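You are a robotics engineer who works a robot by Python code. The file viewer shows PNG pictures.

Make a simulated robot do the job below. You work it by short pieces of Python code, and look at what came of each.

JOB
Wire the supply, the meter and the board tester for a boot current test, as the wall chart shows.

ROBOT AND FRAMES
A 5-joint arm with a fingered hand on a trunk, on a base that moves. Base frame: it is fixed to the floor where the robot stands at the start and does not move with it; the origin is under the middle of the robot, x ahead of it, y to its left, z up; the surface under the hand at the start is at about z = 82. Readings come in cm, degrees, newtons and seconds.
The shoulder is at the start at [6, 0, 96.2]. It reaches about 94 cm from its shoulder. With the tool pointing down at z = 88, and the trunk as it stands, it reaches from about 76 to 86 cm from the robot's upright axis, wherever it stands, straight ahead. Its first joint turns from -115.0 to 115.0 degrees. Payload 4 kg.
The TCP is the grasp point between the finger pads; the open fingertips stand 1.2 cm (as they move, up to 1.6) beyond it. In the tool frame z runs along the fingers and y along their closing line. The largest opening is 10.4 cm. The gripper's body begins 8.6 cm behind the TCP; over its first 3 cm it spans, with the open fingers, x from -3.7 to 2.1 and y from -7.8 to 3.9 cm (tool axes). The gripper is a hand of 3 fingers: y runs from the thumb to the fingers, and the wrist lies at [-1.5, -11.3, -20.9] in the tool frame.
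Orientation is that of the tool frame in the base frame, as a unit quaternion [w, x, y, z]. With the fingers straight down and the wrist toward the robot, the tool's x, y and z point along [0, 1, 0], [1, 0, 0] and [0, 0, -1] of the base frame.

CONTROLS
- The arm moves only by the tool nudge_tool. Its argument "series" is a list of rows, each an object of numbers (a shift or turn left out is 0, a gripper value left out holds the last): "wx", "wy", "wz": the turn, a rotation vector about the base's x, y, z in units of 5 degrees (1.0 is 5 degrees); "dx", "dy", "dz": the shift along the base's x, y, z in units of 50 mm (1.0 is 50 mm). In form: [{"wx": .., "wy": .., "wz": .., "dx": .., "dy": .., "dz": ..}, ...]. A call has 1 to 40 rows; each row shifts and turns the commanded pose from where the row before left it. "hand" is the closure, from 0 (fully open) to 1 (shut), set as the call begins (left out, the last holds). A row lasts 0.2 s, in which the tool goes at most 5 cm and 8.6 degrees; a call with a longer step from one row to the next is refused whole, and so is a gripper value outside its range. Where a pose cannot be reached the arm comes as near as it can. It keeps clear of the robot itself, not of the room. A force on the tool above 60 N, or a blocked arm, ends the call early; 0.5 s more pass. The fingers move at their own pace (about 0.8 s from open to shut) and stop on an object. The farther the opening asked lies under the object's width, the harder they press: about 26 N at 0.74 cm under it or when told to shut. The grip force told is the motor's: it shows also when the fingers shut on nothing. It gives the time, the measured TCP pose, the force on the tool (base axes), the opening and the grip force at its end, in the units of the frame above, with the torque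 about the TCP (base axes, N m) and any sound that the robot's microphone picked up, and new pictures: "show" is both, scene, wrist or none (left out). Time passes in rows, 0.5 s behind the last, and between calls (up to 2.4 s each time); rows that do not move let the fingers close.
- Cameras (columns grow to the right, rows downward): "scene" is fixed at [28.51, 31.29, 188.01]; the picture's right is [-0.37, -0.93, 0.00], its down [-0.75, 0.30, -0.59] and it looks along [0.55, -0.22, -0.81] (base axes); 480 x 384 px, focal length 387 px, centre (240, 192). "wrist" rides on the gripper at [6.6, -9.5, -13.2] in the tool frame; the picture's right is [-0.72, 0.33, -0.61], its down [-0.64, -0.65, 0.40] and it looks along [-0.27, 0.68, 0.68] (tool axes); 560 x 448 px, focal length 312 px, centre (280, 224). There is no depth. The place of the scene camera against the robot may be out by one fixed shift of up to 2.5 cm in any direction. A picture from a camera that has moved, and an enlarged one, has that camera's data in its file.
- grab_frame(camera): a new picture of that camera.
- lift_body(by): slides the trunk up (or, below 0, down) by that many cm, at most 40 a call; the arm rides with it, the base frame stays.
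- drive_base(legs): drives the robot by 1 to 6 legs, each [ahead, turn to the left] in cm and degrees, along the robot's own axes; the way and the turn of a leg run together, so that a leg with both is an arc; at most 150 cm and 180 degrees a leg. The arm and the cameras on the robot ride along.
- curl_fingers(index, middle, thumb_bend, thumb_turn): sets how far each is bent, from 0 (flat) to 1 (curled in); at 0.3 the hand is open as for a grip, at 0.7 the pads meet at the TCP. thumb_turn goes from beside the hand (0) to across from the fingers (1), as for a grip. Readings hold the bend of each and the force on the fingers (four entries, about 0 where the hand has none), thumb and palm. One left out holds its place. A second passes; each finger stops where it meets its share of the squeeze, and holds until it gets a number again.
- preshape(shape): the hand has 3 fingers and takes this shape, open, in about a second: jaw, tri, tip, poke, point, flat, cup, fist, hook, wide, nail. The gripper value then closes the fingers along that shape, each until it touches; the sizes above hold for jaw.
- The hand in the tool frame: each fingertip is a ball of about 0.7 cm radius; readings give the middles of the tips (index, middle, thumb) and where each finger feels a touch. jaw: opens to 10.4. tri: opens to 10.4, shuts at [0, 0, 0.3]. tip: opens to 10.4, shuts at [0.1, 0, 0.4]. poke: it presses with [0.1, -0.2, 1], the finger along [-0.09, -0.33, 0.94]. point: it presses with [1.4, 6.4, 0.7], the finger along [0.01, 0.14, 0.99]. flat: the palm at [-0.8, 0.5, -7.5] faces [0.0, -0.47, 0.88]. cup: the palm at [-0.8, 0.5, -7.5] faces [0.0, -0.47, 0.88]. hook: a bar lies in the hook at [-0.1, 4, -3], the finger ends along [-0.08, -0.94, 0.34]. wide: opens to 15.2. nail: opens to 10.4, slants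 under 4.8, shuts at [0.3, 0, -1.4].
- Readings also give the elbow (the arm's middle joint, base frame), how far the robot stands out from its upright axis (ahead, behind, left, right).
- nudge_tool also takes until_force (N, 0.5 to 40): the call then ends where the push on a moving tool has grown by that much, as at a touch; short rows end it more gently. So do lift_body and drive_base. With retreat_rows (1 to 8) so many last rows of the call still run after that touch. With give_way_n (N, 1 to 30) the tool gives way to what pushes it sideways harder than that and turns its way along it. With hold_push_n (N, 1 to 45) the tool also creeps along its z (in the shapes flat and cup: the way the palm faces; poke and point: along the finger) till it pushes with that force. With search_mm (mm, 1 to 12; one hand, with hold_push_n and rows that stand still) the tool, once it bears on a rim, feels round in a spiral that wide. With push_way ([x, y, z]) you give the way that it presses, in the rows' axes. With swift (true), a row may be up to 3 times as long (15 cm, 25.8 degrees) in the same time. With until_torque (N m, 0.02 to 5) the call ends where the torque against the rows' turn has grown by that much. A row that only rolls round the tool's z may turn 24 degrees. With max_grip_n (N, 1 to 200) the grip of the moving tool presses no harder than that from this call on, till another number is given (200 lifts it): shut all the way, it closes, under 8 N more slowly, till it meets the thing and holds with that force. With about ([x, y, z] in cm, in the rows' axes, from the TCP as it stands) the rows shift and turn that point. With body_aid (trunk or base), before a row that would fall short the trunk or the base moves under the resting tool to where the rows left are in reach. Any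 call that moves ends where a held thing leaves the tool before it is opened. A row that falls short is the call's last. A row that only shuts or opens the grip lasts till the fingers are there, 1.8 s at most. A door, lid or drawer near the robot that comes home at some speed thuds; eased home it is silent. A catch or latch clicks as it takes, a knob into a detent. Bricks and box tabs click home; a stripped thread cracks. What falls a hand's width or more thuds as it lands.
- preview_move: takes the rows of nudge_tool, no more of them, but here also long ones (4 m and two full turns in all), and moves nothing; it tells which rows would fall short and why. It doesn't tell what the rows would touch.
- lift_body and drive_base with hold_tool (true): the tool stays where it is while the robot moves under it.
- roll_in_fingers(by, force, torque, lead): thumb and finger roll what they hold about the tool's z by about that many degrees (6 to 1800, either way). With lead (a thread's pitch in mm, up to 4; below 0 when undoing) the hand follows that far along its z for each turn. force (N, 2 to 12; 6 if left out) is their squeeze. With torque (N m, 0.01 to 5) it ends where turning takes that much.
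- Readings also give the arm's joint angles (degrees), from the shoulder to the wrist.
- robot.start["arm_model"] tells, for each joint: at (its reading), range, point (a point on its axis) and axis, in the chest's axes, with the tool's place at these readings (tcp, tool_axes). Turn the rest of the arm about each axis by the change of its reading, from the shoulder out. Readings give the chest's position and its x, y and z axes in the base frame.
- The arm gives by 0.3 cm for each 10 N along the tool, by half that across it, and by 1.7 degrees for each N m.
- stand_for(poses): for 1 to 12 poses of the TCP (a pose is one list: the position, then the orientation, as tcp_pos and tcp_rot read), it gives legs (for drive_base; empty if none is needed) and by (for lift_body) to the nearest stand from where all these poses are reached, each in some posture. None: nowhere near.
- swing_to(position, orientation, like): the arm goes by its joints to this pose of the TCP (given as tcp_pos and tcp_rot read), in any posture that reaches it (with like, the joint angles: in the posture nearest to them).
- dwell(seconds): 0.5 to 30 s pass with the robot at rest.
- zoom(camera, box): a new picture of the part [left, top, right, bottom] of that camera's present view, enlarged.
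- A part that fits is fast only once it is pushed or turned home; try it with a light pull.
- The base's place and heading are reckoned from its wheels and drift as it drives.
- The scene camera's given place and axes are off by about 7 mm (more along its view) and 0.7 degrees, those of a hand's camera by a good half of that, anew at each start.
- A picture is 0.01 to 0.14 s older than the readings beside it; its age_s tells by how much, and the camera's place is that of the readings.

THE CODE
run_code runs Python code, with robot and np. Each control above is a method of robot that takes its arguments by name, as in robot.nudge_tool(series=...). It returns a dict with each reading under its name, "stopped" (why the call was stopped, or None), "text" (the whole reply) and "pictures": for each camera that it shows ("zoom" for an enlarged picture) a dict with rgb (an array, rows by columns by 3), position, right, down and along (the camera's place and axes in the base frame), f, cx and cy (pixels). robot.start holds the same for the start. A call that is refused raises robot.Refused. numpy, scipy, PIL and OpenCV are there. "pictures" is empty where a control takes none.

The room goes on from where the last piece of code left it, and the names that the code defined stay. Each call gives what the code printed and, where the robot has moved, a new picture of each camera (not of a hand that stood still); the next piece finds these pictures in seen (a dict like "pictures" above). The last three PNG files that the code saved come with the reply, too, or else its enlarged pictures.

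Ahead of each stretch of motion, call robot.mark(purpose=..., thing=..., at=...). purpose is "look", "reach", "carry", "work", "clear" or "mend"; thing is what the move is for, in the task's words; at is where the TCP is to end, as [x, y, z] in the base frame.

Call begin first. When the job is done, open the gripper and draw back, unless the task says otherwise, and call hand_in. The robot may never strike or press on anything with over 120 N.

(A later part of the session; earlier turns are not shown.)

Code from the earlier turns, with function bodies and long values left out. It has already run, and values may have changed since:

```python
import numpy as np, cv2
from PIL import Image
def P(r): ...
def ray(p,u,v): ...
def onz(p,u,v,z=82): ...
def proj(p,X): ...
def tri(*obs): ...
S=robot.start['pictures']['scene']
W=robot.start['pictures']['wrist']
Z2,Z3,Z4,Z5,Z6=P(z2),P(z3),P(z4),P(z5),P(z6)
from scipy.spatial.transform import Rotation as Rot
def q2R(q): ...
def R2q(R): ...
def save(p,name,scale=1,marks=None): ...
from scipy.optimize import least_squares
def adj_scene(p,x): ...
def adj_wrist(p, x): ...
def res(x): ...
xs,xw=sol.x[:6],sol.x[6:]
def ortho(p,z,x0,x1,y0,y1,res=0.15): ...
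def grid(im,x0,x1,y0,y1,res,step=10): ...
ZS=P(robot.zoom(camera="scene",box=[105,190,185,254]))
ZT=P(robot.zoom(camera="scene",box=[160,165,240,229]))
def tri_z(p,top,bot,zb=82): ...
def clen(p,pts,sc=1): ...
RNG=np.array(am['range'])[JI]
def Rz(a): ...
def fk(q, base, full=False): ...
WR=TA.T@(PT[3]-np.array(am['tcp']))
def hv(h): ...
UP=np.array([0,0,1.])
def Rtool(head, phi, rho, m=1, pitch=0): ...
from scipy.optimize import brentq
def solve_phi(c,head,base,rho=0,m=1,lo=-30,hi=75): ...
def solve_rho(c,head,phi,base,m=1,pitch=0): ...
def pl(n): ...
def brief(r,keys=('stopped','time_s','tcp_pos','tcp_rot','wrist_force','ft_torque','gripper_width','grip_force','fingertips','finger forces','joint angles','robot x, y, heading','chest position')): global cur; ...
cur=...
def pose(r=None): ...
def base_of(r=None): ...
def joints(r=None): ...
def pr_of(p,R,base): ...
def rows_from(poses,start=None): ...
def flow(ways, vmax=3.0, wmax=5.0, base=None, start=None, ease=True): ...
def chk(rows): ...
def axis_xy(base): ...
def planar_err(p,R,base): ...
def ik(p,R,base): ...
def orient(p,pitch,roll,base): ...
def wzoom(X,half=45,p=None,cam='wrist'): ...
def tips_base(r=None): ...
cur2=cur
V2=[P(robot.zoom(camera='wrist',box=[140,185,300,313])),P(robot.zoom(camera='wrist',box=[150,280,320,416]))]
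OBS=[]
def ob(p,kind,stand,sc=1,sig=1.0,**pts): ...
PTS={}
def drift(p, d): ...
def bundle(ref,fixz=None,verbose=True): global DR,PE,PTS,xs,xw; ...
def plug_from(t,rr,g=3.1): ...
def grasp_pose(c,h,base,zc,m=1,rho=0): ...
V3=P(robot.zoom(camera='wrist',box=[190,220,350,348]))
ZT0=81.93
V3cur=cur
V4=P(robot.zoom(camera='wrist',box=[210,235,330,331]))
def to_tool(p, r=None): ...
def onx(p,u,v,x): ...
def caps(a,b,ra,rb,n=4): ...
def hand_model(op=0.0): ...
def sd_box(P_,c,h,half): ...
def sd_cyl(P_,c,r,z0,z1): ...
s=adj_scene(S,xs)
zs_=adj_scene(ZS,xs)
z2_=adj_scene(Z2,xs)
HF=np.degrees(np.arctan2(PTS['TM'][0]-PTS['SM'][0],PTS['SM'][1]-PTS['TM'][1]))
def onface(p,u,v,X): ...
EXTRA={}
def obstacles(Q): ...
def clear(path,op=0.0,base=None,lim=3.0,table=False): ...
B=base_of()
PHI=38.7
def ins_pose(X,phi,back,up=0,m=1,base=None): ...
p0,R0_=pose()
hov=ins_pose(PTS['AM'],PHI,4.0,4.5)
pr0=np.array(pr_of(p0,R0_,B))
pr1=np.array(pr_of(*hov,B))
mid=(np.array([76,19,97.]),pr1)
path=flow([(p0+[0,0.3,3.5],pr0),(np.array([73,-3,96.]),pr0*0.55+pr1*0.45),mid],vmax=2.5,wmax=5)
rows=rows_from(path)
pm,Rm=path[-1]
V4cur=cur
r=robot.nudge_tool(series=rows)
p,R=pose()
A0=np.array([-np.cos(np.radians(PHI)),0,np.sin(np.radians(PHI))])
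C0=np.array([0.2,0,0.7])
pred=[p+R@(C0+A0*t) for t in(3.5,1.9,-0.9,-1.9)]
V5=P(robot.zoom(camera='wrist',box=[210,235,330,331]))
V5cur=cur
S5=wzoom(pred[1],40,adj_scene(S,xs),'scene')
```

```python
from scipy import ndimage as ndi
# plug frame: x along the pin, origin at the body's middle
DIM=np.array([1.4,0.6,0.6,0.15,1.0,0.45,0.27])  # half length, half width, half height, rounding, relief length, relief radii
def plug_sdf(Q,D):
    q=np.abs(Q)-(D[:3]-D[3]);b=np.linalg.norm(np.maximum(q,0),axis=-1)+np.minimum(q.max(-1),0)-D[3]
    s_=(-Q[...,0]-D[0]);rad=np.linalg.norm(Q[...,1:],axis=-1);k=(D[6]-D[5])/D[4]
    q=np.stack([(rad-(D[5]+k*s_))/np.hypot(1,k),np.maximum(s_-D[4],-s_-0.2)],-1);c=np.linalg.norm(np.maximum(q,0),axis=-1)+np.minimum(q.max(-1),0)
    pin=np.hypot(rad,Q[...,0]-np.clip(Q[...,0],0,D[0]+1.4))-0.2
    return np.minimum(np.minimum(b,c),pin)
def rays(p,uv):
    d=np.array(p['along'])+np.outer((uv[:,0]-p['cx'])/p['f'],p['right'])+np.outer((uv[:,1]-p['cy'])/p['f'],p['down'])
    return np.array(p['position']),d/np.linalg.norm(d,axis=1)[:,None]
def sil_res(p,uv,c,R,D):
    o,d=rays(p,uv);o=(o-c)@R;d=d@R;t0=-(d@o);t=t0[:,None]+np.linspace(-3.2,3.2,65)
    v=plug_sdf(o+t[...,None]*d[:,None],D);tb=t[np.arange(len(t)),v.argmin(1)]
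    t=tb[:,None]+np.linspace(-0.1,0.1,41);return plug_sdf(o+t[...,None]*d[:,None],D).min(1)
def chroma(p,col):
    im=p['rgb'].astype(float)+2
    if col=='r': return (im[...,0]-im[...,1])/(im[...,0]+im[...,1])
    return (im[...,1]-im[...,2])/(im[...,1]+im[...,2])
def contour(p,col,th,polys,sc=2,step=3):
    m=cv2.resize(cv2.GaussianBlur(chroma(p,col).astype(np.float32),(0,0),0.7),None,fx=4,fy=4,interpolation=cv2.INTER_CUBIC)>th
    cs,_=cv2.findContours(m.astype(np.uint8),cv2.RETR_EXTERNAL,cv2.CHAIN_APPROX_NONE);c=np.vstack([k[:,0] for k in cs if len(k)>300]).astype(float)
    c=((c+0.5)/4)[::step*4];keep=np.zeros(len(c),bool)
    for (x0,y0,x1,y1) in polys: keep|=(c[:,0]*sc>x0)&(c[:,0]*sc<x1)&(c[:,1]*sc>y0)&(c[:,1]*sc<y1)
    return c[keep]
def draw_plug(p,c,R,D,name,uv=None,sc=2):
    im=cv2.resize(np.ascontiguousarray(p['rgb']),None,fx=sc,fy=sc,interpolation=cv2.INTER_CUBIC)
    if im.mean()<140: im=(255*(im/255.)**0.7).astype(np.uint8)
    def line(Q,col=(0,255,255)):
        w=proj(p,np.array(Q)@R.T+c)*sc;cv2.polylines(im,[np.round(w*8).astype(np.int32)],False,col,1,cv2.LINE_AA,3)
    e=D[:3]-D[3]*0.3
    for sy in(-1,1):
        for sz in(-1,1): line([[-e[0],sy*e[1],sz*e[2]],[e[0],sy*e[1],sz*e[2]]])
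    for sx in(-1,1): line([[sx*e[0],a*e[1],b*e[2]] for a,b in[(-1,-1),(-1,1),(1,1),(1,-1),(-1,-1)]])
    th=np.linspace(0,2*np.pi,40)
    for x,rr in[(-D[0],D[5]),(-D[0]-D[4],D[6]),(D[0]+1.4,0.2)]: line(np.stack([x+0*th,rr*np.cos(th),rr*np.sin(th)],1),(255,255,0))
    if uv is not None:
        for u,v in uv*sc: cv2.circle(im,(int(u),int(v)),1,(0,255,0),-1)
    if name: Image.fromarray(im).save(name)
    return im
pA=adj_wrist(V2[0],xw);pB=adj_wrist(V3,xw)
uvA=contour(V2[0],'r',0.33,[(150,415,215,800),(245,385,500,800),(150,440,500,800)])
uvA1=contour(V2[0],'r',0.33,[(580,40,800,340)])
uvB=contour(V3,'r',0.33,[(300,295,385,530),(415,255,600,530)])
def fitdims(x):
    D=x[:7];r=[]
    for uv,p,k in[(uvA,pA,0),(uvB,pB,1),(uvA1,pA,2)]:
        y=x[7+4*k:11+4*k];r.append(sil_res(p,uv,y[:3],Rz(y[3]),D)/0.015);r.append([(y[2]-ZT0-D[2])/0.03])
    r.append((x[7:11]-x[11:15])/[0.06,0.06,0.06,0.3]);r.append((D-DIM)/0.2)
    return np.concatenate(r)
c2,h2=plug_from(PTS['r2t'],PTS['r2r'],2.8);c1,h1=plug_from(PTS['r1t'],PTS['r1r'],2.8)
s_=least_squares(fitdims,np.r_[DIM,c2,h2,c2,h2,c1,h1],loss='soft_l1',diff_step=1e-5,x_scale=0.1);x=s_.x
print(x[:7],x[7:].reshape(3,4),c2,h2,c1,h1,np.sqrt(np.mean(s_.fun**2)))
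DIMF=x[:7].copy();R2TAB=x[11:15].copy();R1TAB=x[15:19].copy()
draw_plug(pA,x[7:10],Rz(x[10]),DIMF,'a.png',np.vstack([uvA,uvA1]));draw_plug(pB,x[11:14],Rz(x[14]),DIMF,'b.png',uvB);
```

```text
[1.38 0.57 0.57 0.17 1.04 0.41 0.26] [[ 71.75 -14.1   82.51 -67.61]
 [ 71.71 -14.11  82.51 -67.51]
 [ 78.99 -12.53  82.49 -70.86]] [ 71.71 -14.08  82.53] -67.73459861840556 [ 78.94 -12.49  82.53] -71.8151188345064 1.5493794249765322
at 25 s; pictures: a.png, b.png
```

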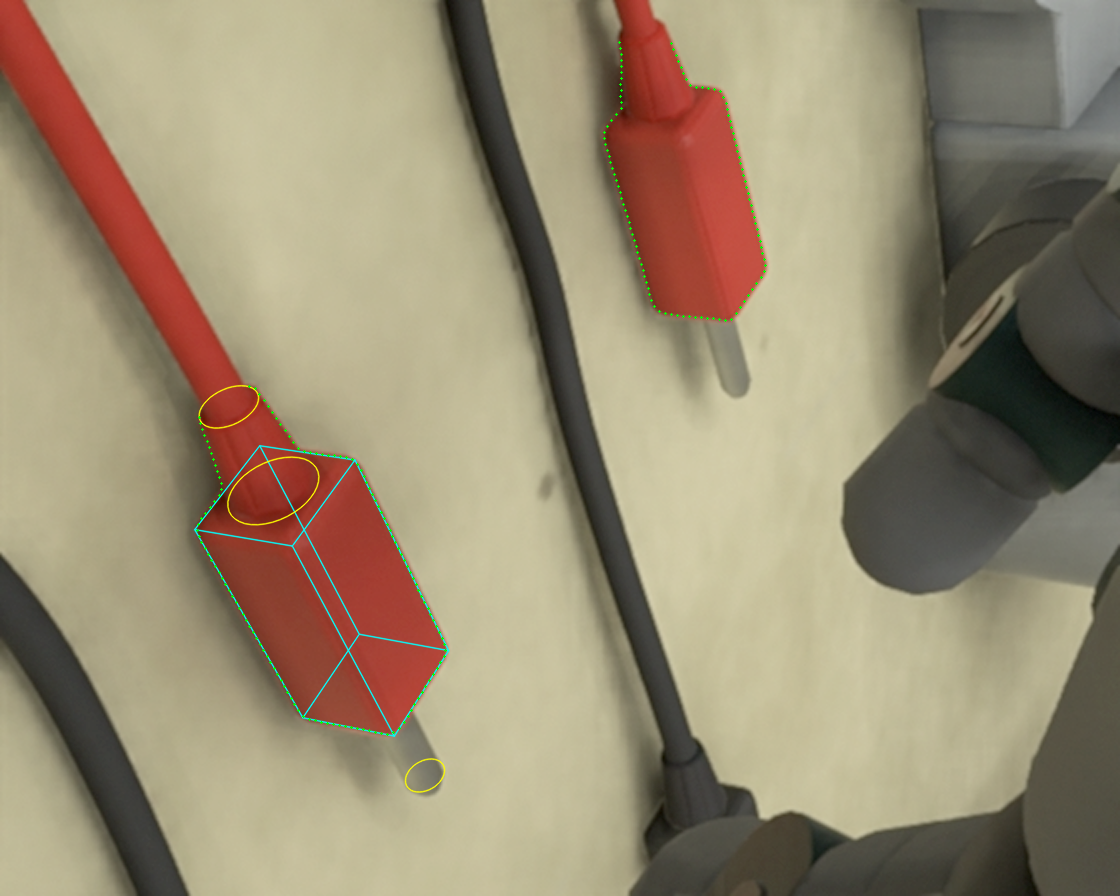

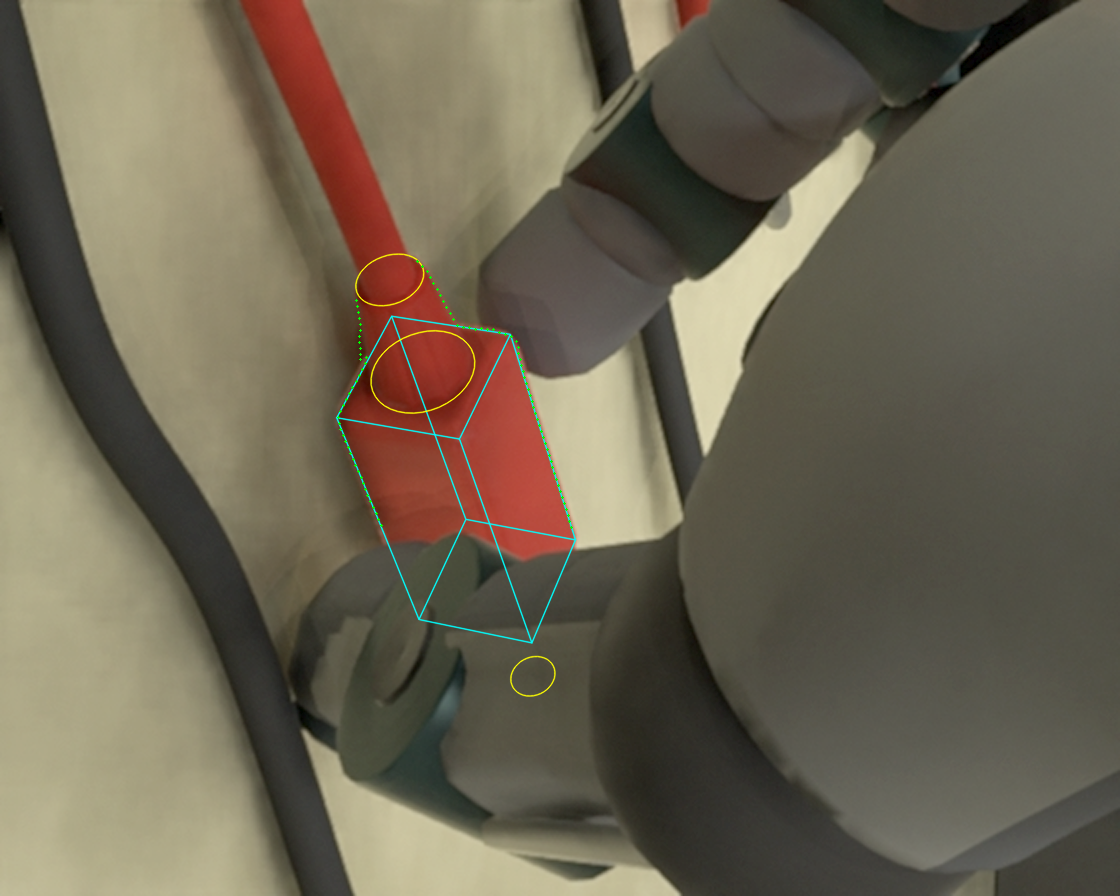

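```python
def fit_inhand(p,rd,uv,phi,m=1,ring=None,name='a.png'):
    pt=to_tool(p,rd);ph=np.radians(phi);a=np.array([-m*np.cos(ph),0,np.sin(ph)]);y=np.array([0,m*1.,0]);Rn=np.stack([a,y,np.cross(a,y)],1)
    tc=[t for t in rd.get('touch',[]) if t];ft=np.array(rd['fingertips']);ym=(ft[0,1]+ft[2,1])/2*0.5+(np.mean([t[1] for t in tc]) if len(tc)==2 else -0.1)*0.5
    c0=np.array([0,ym,0.35])+0.5*a-0.3*Rn[:,2]
    def f(x):
        R=Rn@Rot.from_rotvec(np.radians(x[3:])).as_matrix();c=x[:3]
        r=[sil_res(pt,uv,c,R,DIMF)/0.03,[((c-0.5*R[:,0])[1]-ym)/0.06],x[3:]/[10,8,5],(c-c0)/0.5]
        if ring is not None: r.append((proj(pt,c-R[:,0]*(DIMF[0]+DIMF[4]))-ring)/1.5)
        return np.concatenate(r)
    s_=least_squares(f,np.r_[c0,0.1,0.1,0.1],loss='soft_l1',diff_step=1e-4,x_scale=[.1,.1,.1,2,2,2]);x=s_.x
    R=Rn@Rot.from_rotvec(np.radians(x[3:])).as_matrix();c=x[:3];tip=c+R[:,0]*3.0
    print('centre',c,'roll,pitch,yaw',x[3:],'+-',np.sqrt(np.diag(np.linalg.inv(s_.jac.T@s_.jac))),'axis',R[:,0],'tip',tip,'rms',np.sqrt(np.mean(s_.fun**2)).round(2))
    draw_plug(pt,c,R,DIMF,name,uv);return c,R
uv=contour(V5,'r',0.33,[(200,262,312,522),(355,212,620,492)])
cH,RH=fit_inhand(V5,V5cur,uv,PHI,ring=np.array([311,238])/2)
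uv=contour(V4,'r',0.33,[(200,275,312,525),(360,225,620,478)])
fit_inhand(V4,V4cur,uv,PHI,ring=np.array([320,255])/2,name=None)
p_,R_=pose(V3cur);print('before closing',R_.T@(R2TAB[:3]-p_),R_.T@hv(R2TAB[3]),R_.T@(R2TAB[:3]+3*hv(R2TAB[3])-p_))
V5b=P(robot.zoom(camera='wrist',box=[170,330,280,418]));save(adj_wrist(V5b,xw),'b.png',2,[PTS['TP'],PTS['TM']])
```

```text
centre [-0.07 -0.23  1.04] roll,pitch,yaw [-2.09 -1.43 -0.82] +- [0.03 0.06 0.08 1.71 0.82 0.94] axis [-0.8  -0.01  0.61] tip [-2.46 -0.27  2.86] rms 4.6
centre [-0.15 -0.18  0.92] roll,pitch,yaw [-5.73  0.94  2.82] +- [0.04 0.07 0.09 1.65 0.73 0.83] axis [-0.77  0.05  0.64] tip [-2.45 -0.03  2.84] rms 3.38
before closing [-0.16 -0.13  0.92] [-0.78  0.    0.63] [-2.5  -0.13  2.81]
at 25 s; pictures: a.png, b.png
```

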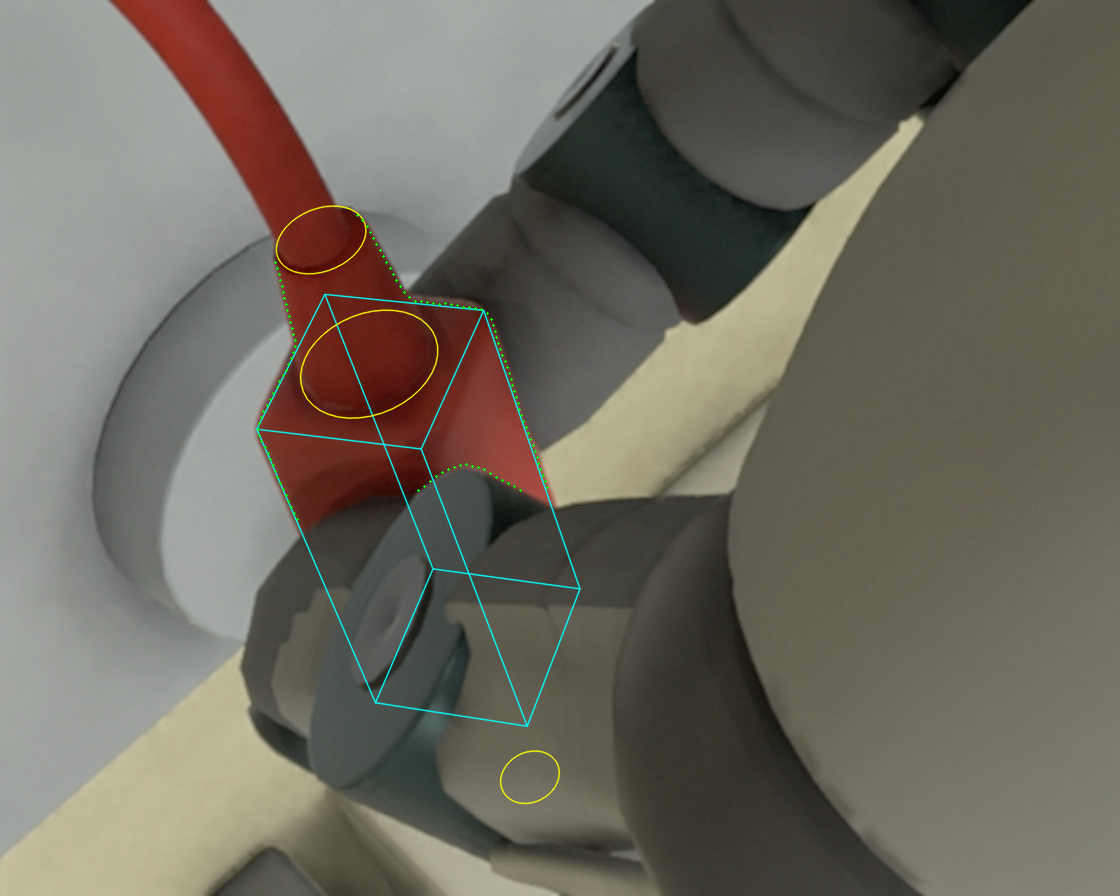

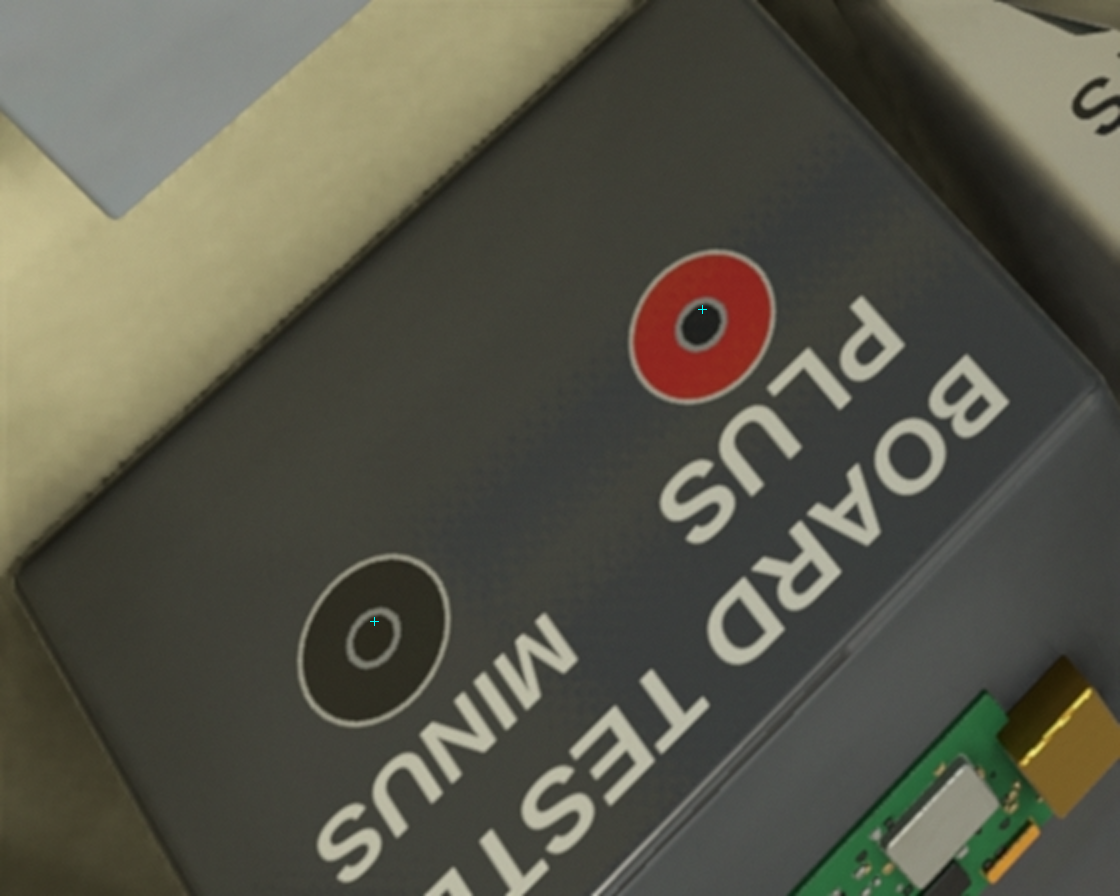

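```python
uv=contour(V5,'r',0.33,[(200,262,312,522),(355,212,620,440),(528,440,620,492)])
cH,RH=fit_inhand(V5,V5cur,uv,PHI,ring=np.array([315,238])/2,name=None)
ob(V5b,'w',1,2,1.0,TP=(701.5,325),TM=(374,638))
s_=bundle(1,fixz=ZT0+0.58,verbose=False);print({k:PTS[k] for k in('AM','SP','TP','TM')},PE['AM'])
HF=np.degrees(np.arctan2(PTS['TM'][0]-PTS['SM'][0],PTS['SM'][1]-PTS['TM'][1]));print(HF)
def pin_pose(Xtip,cH,RH,base=None,head=None,pitch=0):
    # the reachable tool pose that puts the pin's tip at Xtip, the pin level and square to the face
    base=base or base_of();head=HF if head is None else head
    a=hv(head)*np.cos(np.radians(pitch))+UP*np.sin(np.radians(pitch));l=np.cross(UP,hv(head));F=np.stack([a,l,np.cross(a,l)],1);tip=cH+3.0*RH[:,0]
    def mk(ro):
        R=F@Rot.from_euler('x',ro,degrees=True).as_matrix()@RH.T;return Xtip-R@tip,R
    ro=brentq(lambda ro:planar_err(*mk(ro),base),-80,80);return mk(ro)
n=hv(HF);hov=pin_pose(PTS['AM']-2.8*n+UP*3.5,cH,RH)
path=flow([hov],vmax=2.5);rows=rows_from(path);chk(rows);print(clear(path))
r=robot.nudge_tool(series=rows);brief(r);print(hov[0])
V6=P(robot.zoom(camera='wrist',box=[210,235,330,331]));V6cur=cur;V6full=seen['wrist']=P(robot.grab_frame(camera='wrist'))
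V6b=wzoom(PTS['AM'],60,adj_wrist(V6full,xw));save(adj_wrist(V6b,xw),'b.png',2,[PTS[k] for k in('AM','CO','VO','SP')]);draw_plug(to_tool(V6),cH,RH,DIMF,'a.png');
```

```text
centre [-0.08 -0.21  1.05] roll,pitch,yaw [-1.44 -2.04 -0.66] +- [0.03 0.05 0.07 1.67 0.79 0.9 ] axis [-0.8  -0.01  0.6 ] tip [-2.49 -0.24  2.84] rms 0.3
scene [-0.12  1.2  -0.69  0.04  0.23 -0.2 ] wrist [ 0.47  0.07  0.2  -0.    0.07  0.07] +- [0.1  0.1  0.15 0.19 0.19 0.18] drift {0: array([0.63, 0.08, 0.  ])} rms 0.32 max 1.6
{'AM': array([97.28, 31.72, 85.95]), 'SP': array([96.74, 37.49, 85.95]), 'TP': array([98.59, 17.77, 85.95]), 'TM': array([99.05, 13.  , 85.95])} [0.35 0.2  0.28]
5.419771394327381
11 rows, max step 2.31 0.47
{}
stopped : None
time_s : 27.5
tcp_pos : [90.76, 31.69, 90.18]
tcp_rot : [0.314, -0.126, 0.913, -0.229]
wrist_force : [0.2, 0.6, -0.6]
ft_torque : [0.01, 0.01, 0.05]
gripper_width : 0.58
grip_force : 10.0
fingertips : [[0.63, 0.78, 0.54], [-0.77, -0.26, -5.89], [-0.04, -1.18, 0.17]]
finger forces : [10.9, 0.0, 0.1, 0.1, 10.9, 0.0]
joint angles : [-24.0, 62.7, 0.0, 77.9, 0.0, 8.4, -87.1]
robot x, y, heading : [23.9, 0.98, 4.9]
chest position : [23.77, 1.07, 124.05]
* touch : [[0.49, 0.55, 0.36], None, [0.12, -0.7, 0.33]]
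* joints allow a turn about the tool's z of : [10.0, -10.0]
[90.75 31.68 90.04]
at 28 s; pictures: scene, wrist, b.png, a.png
```

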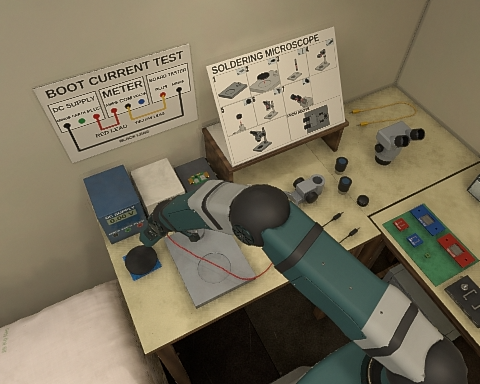

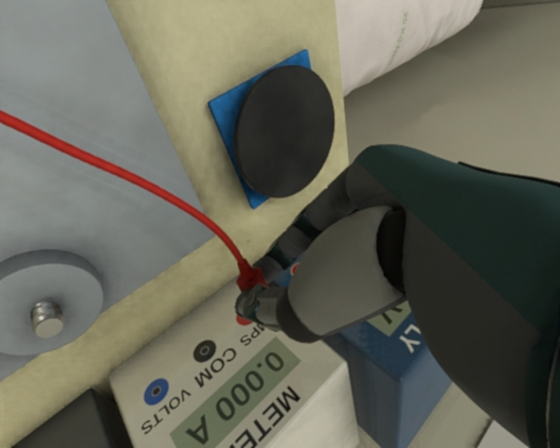

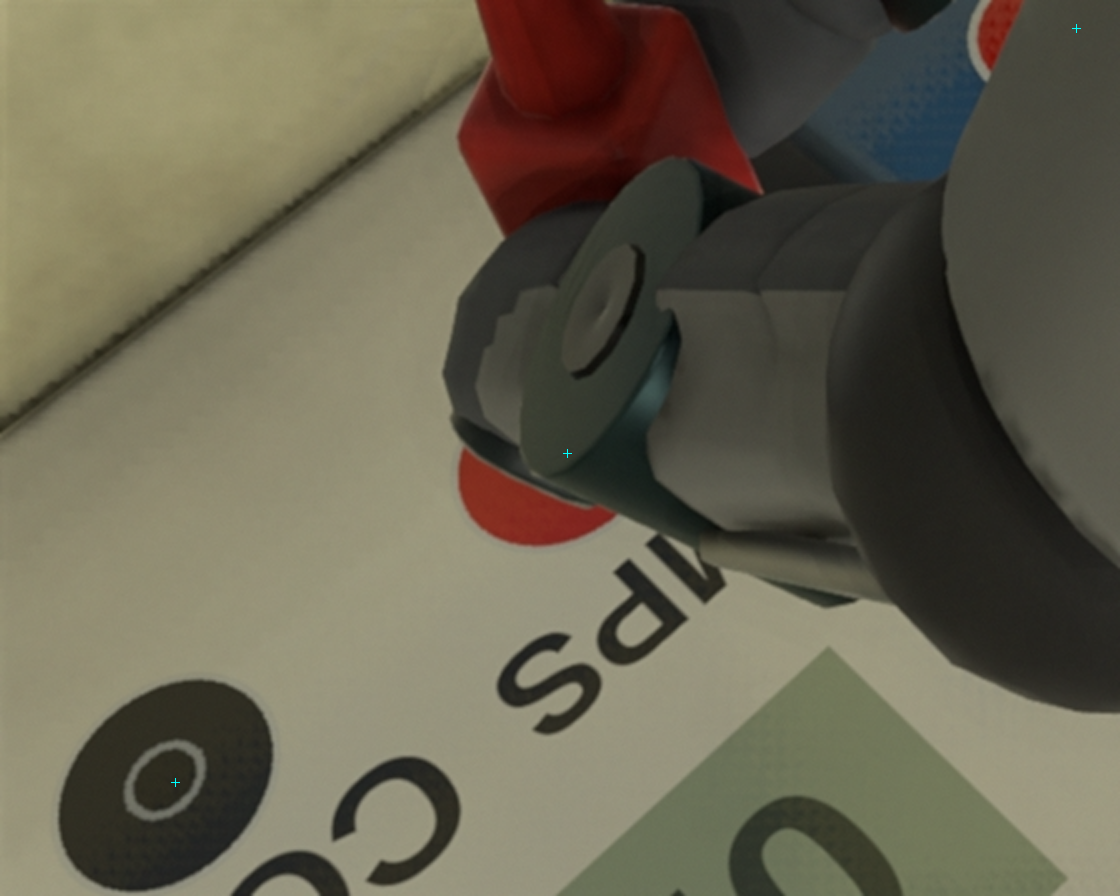

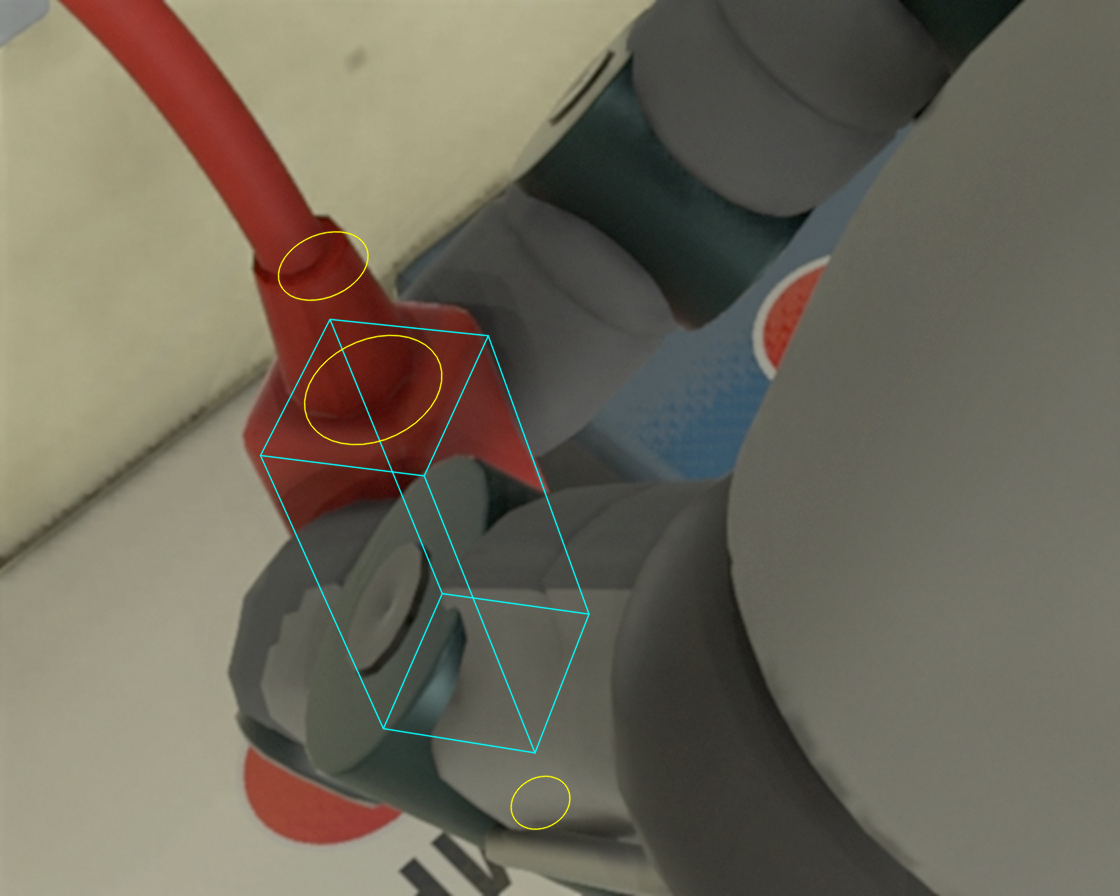

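```python
L=[(W,robot.start),(V2[0],cur2),(V3,V3cur),(V4,V4cur),(V5,V5cur),(V6,V6cur),(V6b,V6cur),(V6full,V6cur)]
CT=[]
for p,rd in L:
    t,R=pose(rd);C=np.stack([p['right'],p['down'],p['along']],1);CT.append((R.T@(p['position']-t),R.T@C))
    tf,Rf=fk(joints(rd),base_of(rd))
    print(CT[-1][0],np.degrees(Rot.from_matrix(CT[-1][1]@CT[0][1].T).as_rotvec()),'| fk:',Rf.T@(p['position']-tf),np.degrees(Rot.from_matrix(Rf.T@C@CT[0][1].T).as_rotvec()),p['position'])
```

```text
[  6.46  -9.5  -13.32] [ 0. -0.  0.] | fk: [  6.5   -9.4  -13.27] [ 0.09 -0.07 -0.  ] [ 58.94   7.64 133.52]
[  6.53  -9.46 -13.28] [ 0.13  0.01 -0.07] | fk: [  6.62  -9.51 -13.25] [ 0.07 -0.11 -0.  ] [56.87 -4.71 94.41]
[  6.39  -9.55 -13.18] [ 0.13 -0.15 -0.02] | fk: [  6.54  -9.52 -13.14] [ 0.04 -0.17  0.01] [57.68 -4.82 89.4 ]
[  6.4   -9.55 -13.19] [ 0.11 -0.16 -0.01] | fk: [  6.59  -9.56 -13.13] [ 0.09 -0.12 -0.03] [57.69 -4.82 89.41]
[  6.53  -9.58 -13.14] [ 0.21 -0.1   0.08] | fk: [  6.67  -9.48 -13.06] [ 0.15 -0.07 -0.  ] [ 62.75  13.29 107.02]
[  6.6   -9.56 -13.14] [ 0.01 -0.03 -0.03] | fk: [  6.64  -9.48 -13.13] [ 0.16 -0.14 -0.07] [ 78.21  25.42 100.7 ]
[  6.6   -9.56 -13.14] [ 0.01 -0.03 -0.03] | fk: [  6.64  -9.48 -13.13] [ 0.16 -0.14 -0.07] [ 78.21  25.42 100.7 ]
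[  6.6   -9.56 -13.14] [ 0.01 -0.03 -0.03] | fk: [  6.64  -9.48 -13.13] [ 0.16 -0.14 -0.07] [ 78.21  25.42 100.7 ]
at 28 s; pictures: none, as the robot has not moved
```

```python
CP=np.array([6.56,-9.52,-13.2]);CR=Rot.from_matrix([c[1] for c in CT[:6]]).mean().as_matrix()
def to_tool(p,r=None):
    q=dict(p);q['position']=CP.copy();q['right'],q['down'],q['along']=CR.T;return adj_wrist(q,xw)
def best_pose(p,r=None):
    # TCP pose as the mean of the reading and of what the camera's place gives
    t,R=pose(r);C=np.stack([p['right'],p['down'],p['along']],1);u,_,v=np.linalg.svd(C@CR.T);R2=u@v
    Rm=Rot.from_matrix([R,R2]).mean().as_matrix();return (t+p['position']-Rm@CP)/2,Rm
V6c=P(robot.zoom(camera='wrist',box=[130,320,240,408]))
def ring_centre(p,guess,rad):
    # centre of the dark hole inside its bright ring
    g=cv2.GaussianBlur(p['rgb'].astype(np.float32)[...,1],(0,0),0.8);c=np.array(guess,float)
    for it in range(3):
        th=np.linspace(0,2*np.pi,48,endpoint=False);rr=np.linspace(0.25*rad,1.7*rad,60)
        U=c[0]+np.outer(np.cos(th),rr);V=c[1]+np.outer(np.sin(th),rr);val=ndi.map_coordinates(g,[V-0.5,U-0.5],order=1);k=val.argmax(1)
        pts=np.stack([U[np.arange(48),k],V[np.arange(48),k]],1).astype(np.float32);c=np.array(cv2.fitEllipse(pts)[0])
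    return c
w_=adj_wrist(V6c,xw)
for k in('CO','VO'):
    g=proj(w_,PTS[k]);rad=0.27*V6c['f']/np.linalg.norm(PTS[k]-w_['position']);c=ring_centre(V6c,g+[-4,-1],rad);print(k,g,c);OBS.append((k,V6c,*c,'w',1,1.0))
s_=bundle(1,fixz=ZT0+0.58,verbose=False);print({k:PTS[k] for k in('AM','CO','SP','TP','TM')},PE['AM'])
uv=contour(V6,'r',0.33,[(200,270,300,522),(335,222,620,435),(518,435,620,480)])
cH,RH=fit_inhand(V6,V6cur,uv,PHI,ring=np.array([296,246])/2,name='a.png')
th=np.linspace(0,2*np.pi,24);l_=np.cross(UP,hv(HF))
save(adj_wrist(V6b,xw),'b.png',2,[PTS[k]+0.83*(l_*np.cos(t)+UP*np.sin(t)) for k in('AM','CO') for t in th])
print(best_pose(V6)[0],pose()[0])
```

```text
CO [385.85 156.78] [380.11 155.79]
VO [139.75 363.2 ] [133.69 362.79]
scene [-0.05  1.18 -0.76  0.02  0.26 -0.17] wrist [ 0.48  0.08  0.24 -0.01  0.04  0.04] +- [0.1  0.09 0.13 0.16 0.16 0.14] drift {0: array([0.64, 0.07, 0.01])} rms 0.32 max 1.6
{'AM': array([97.23, 31.69, 85.94]), 'CO': array([97.6 , 27.91, 85.94]), 'SP': array([96.69, 37.45, 85.95]), 'TP': array([98.56, 17.74, 85.95]), 'TM': array([99.03, 12.98, 85.95])} [0.21 0.12 0.2 ]
centre [-0.02 -0.11  0.99] roll,pitch,yaw [-1.78 -3.72  0.74] +- [0.03 0.05 0.07 1.71 0.82 0.92] axis [-0.82  0.01  0.57] tip [-2.48 -0.07  2.71] rms 0.28
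[90.76 31.66 90.15] [90.76 31.69 90.18]
at 28 s; pictures: a.png, b.png
```

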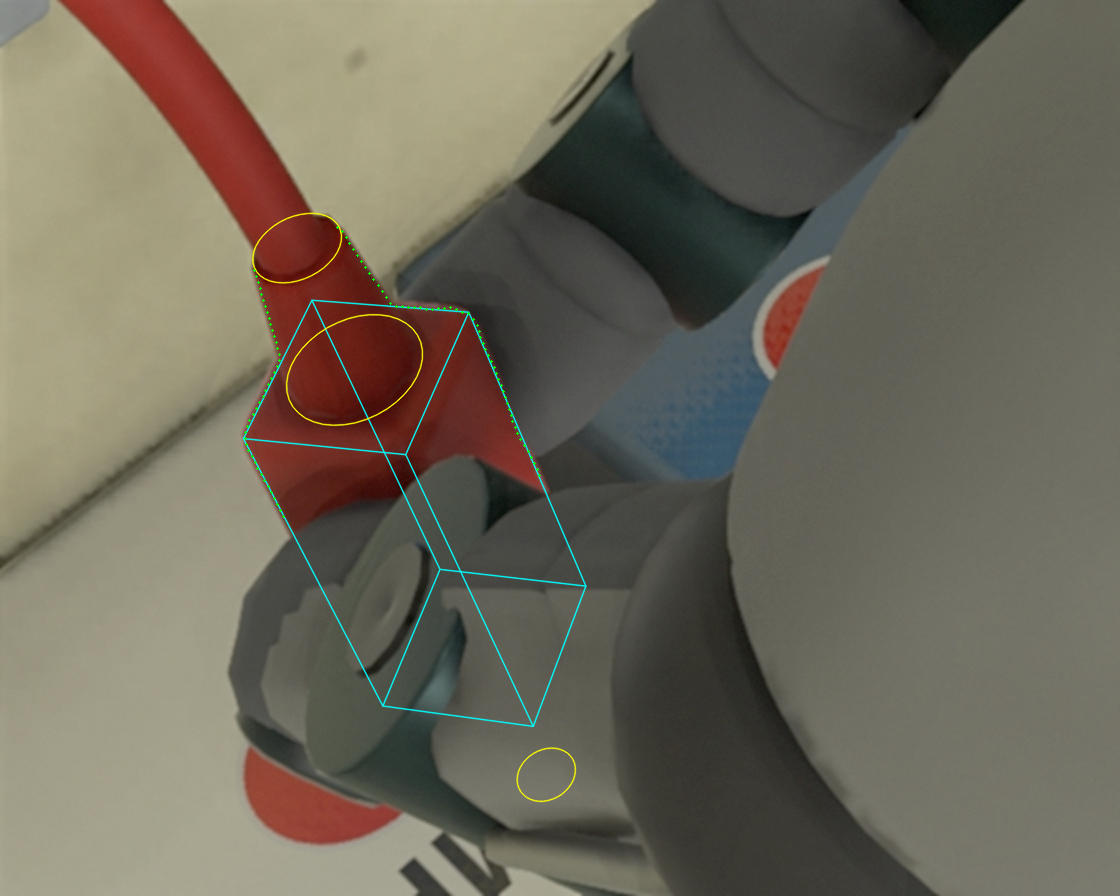

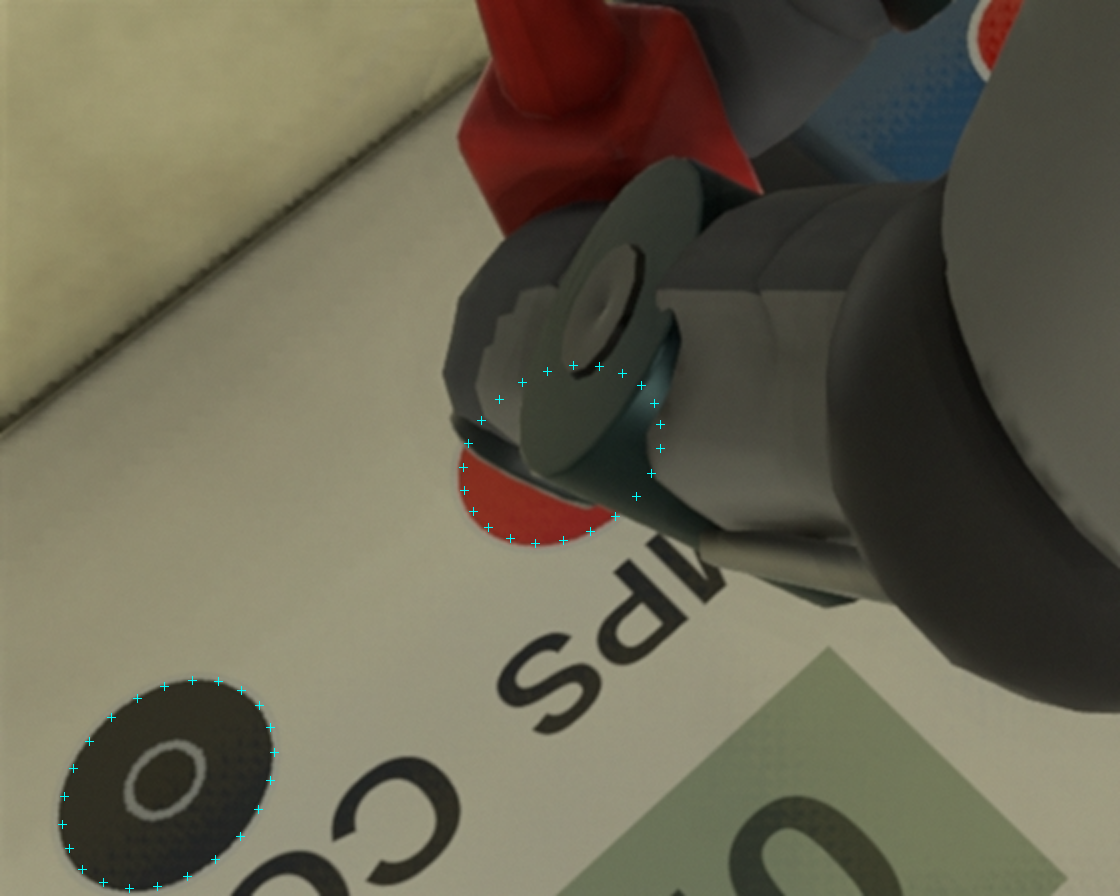

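```python
def tip_state(k,r=None):
    t,R=pose(r);d=t+R@(cH+3*RH[:,0])-PTS[k];n=hv(HF);a=R@RH[:,0]
    return 'tip depth %.2f left %.2f up %.2f | yaw %.1f pitch %.1f'%(d@n,d@np.cross(UP,n),d[2],np.degrees(np.arctan2(a[1],a[0]))-HF,np.degrees(np.arcsin(a[2])))
def force_face(r=None):
    r=r or cur;f=np.array(r.get('mean force',r['wrist_force']));n=hv(HF);return np.array([f@n,f@np.cross(UP,n),f[2]])
n=hv(HF);st0=best_pose(V6)
way=[pin_pose(PTS['AM']-1.5*n+UP*0.8,cH,RH),pin_pose(PTS['AM']-0.6*n,cH,RH)]
path=flow(way,vmax=0.55,start=st0,ease=False)+[pin_pose(PTS['AM']+d*n,cH,RH) for d in list(np.arange(-0.45,0.5,0.11))+list(np.arange(0.6,1.75,0.16))]
rows=rows_from(path,st0);chk(rows);print(clear(path,table=True))
robot.mark(purpose='work',thing='red lead, first plug into meter AMPS',at=[float(x) for x in path[-1][0]])
r=robot.nudge_tool(series=rows,until_force=3);brief(r);print(tip_state('AM'),force_face())
V7=P(robot.zoom(camera='wrist',box=[190,220,350,348]));V7cur=cur;draw_plug(to_tool(V7),cH,RH,DIMF,'a.png');
```

```text
25 rows, max step 0.57 0.56
{'supply': (1.7, 'middle', 24), 'meter': (0.8, 'index', 24), 'plate': (2.1, 'index', 5), 'disc': (2.5, 'index', 7)}
stopped : stopped in row 21: the force on the tool changed by as much as was asked; the commanded pose now lies on the row's line, as far along as the tool got
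time_s : 32.5
tcp_pos : [94.18, 31.99, 86.65]
tcp_rot : [0.304, -0.113, 0.917, -0.232]
wrist_force : [-0.2, 0.8, 0.7]
ft_torque : [0.06, -0.03, 0.03]
gripper_width : 0.64
grip_force : 17.4
fingertips : [[0.06, 0.81, 0.36], [-0.77, -0.26, -5.89], [-0.04, -1.18, 0.17]]
finger forces : [16.3, 0.1, 0.1, 0.0, 15.9, 0.1]
joint angles : [-22.8, 72.3, 0.0, 63.5, 0.0, 13.8, -86.4]
robot x, y, heading : [23.91, 0.98, 4.9]
chest position : [23.78, 1.08, 124.05]
* touch : [[0.13, 0.44, 0.34], None, [-0.04, -0.73, 0.29]]
* joints allow a turn about the tool's z of : [10.0, -10.0]
* stopped in row 21 : the force on the tool changed by as much as was asked; the commanded pose now lies on the row's line, as far along as the tool got
tip depth 0.58 left 0.09 up 0.07 | yaw -0.1 pitch 0.1 [-0.12  0.82  0.7 ]
at 33 s; pictures: scene, wrist, a.png
```

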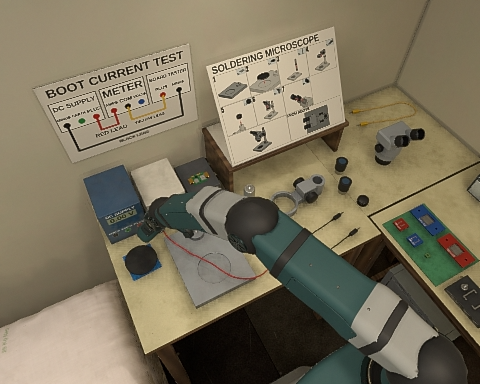

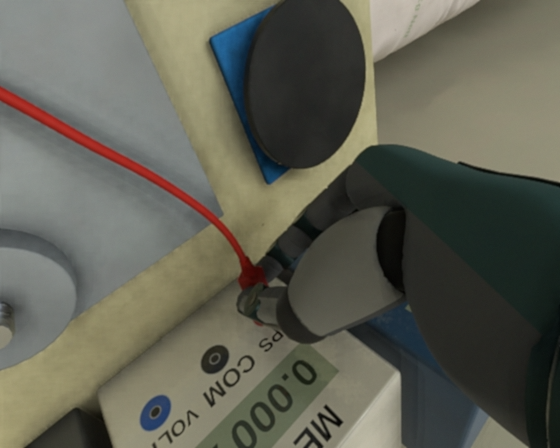

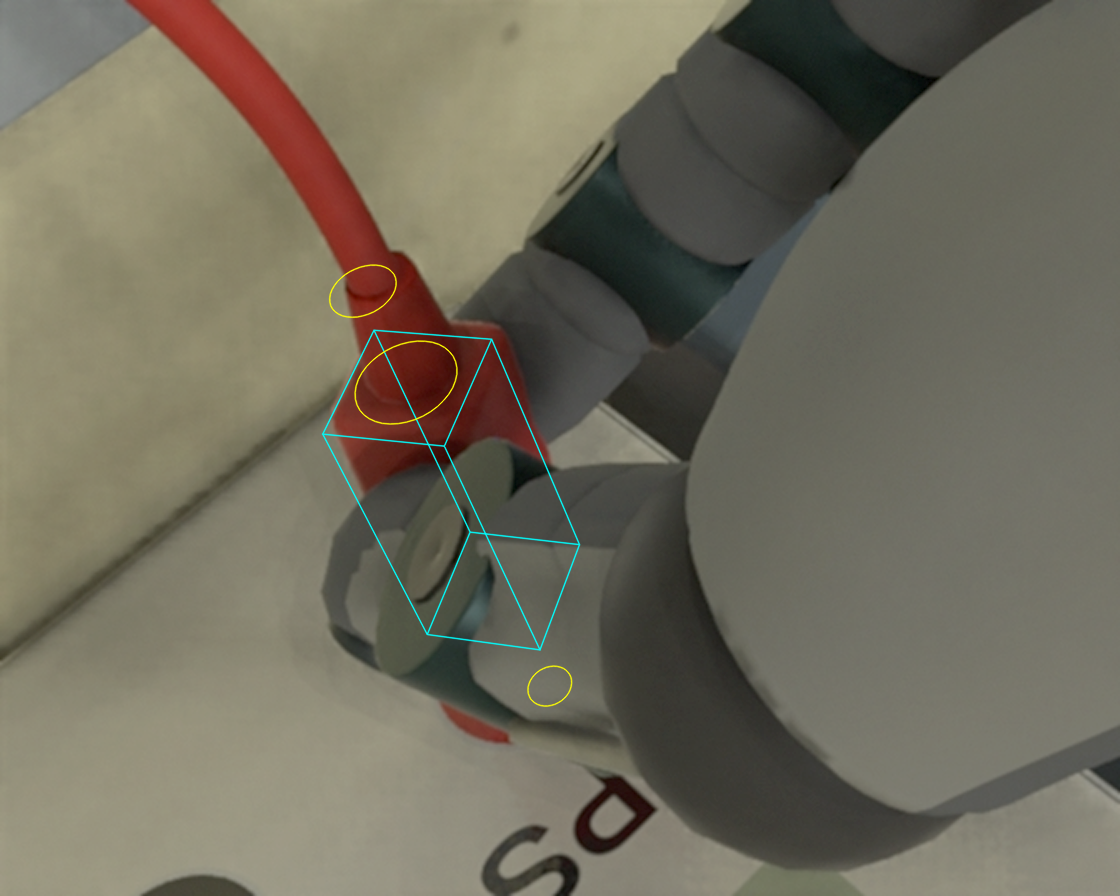

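```python
def step_rows(vs): return [dict(dx=float(v[0]/5),dy=float(v[1]/5),dz=float(v[2]/5)) for v in vs]
def shift_rows(vs,base=None,start=None):
    # plain shifts that keep the pin's direction and stay on poses the arm can take
    base=base or base_of();p,R=start or pose();tip=p+R@(cH+3*RH[:,0]);a=R@RH[:,0];hd=np.degrees(np.arctan2(a[1],a[0]));pt=np.degrees(np.arcsin(a[2]))
    s0=pin_pose(tip,cH,RH,base,hd,pt);out=[]
    for v in vs: tip=tip+v;out.append(pin_pose(tip,cH,RH,base,hd,pt))
    return rows_from(out,s0)
rows=shift_rows([0.11*n]*13)+[dict(),dict()]
r=robot.nudge_tool(series=rows,until_force=13);print(r['text']);cur=r;print(tip_state('AM'),force_face())
V8=P(robot.zoom(camera='wrist',box=[190,220,350,348]));V8cur=cur;draw_plug(to_tool(V8),cH,RH,DIMF,'a.png');
```

```text
time_s: 35.9
tcp_pos: [94.99, 32.09, 86.6]
tcp_rot: [0.299, -0.117, 0.918, -0.235]
wrist_force: [-5.4, -0.6, 2.8]
ft_torque: [0.0, 0.03, -0.02]
gripper_width: 0.65
grip_force: 22.0
shape: tip
bend: [0.7, 1.0, 0.66, 1.0]
finger forces: [19.4, 0.0, 0.0, 0.0, 21.7, 0.0]
fingertips: [[0.19, 0.55, 0.37], [-0.77, -0.24, -5.77], [0.37, -1.06, 0.11]]
touch: [[0.2, 0.59, 0.31], -, [0.35, -0.7, 0.33]]
joint angles: [-22.6, 73.9, 0.0, 59.9, 0.0, 16.6, -86.9]
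elbow: [59.67, 17.26, 130.04]
joints allow a turn about the tool's z of: [10.0, -10.0]
trunk travel left (down, up): [-75.3, 23.7]
robot x, y, heading: [23.92, 0.98, 4.9]
stands out: [74.9, 28.6, 32.6, 32.6]
chest position: [23.69, 1.06, 124.03]
chest axes: [[0.996, 0.0891, 0.0007], [-0.0891, 0.996, -0.0001], [-0.0007, 0.0, 1.0]]
stopped in row 14: the force on the tool changed by as much as was asked; the commanded pose now lies on the row's line, as far along as the tool got
tip depth 1.39 left 0.12 up -0.01 | yaw 0.1 pitch -0.6 [-5.43 -0.09  2.8 ]
at 36 s; pictures: scene, wrist, a.png
```

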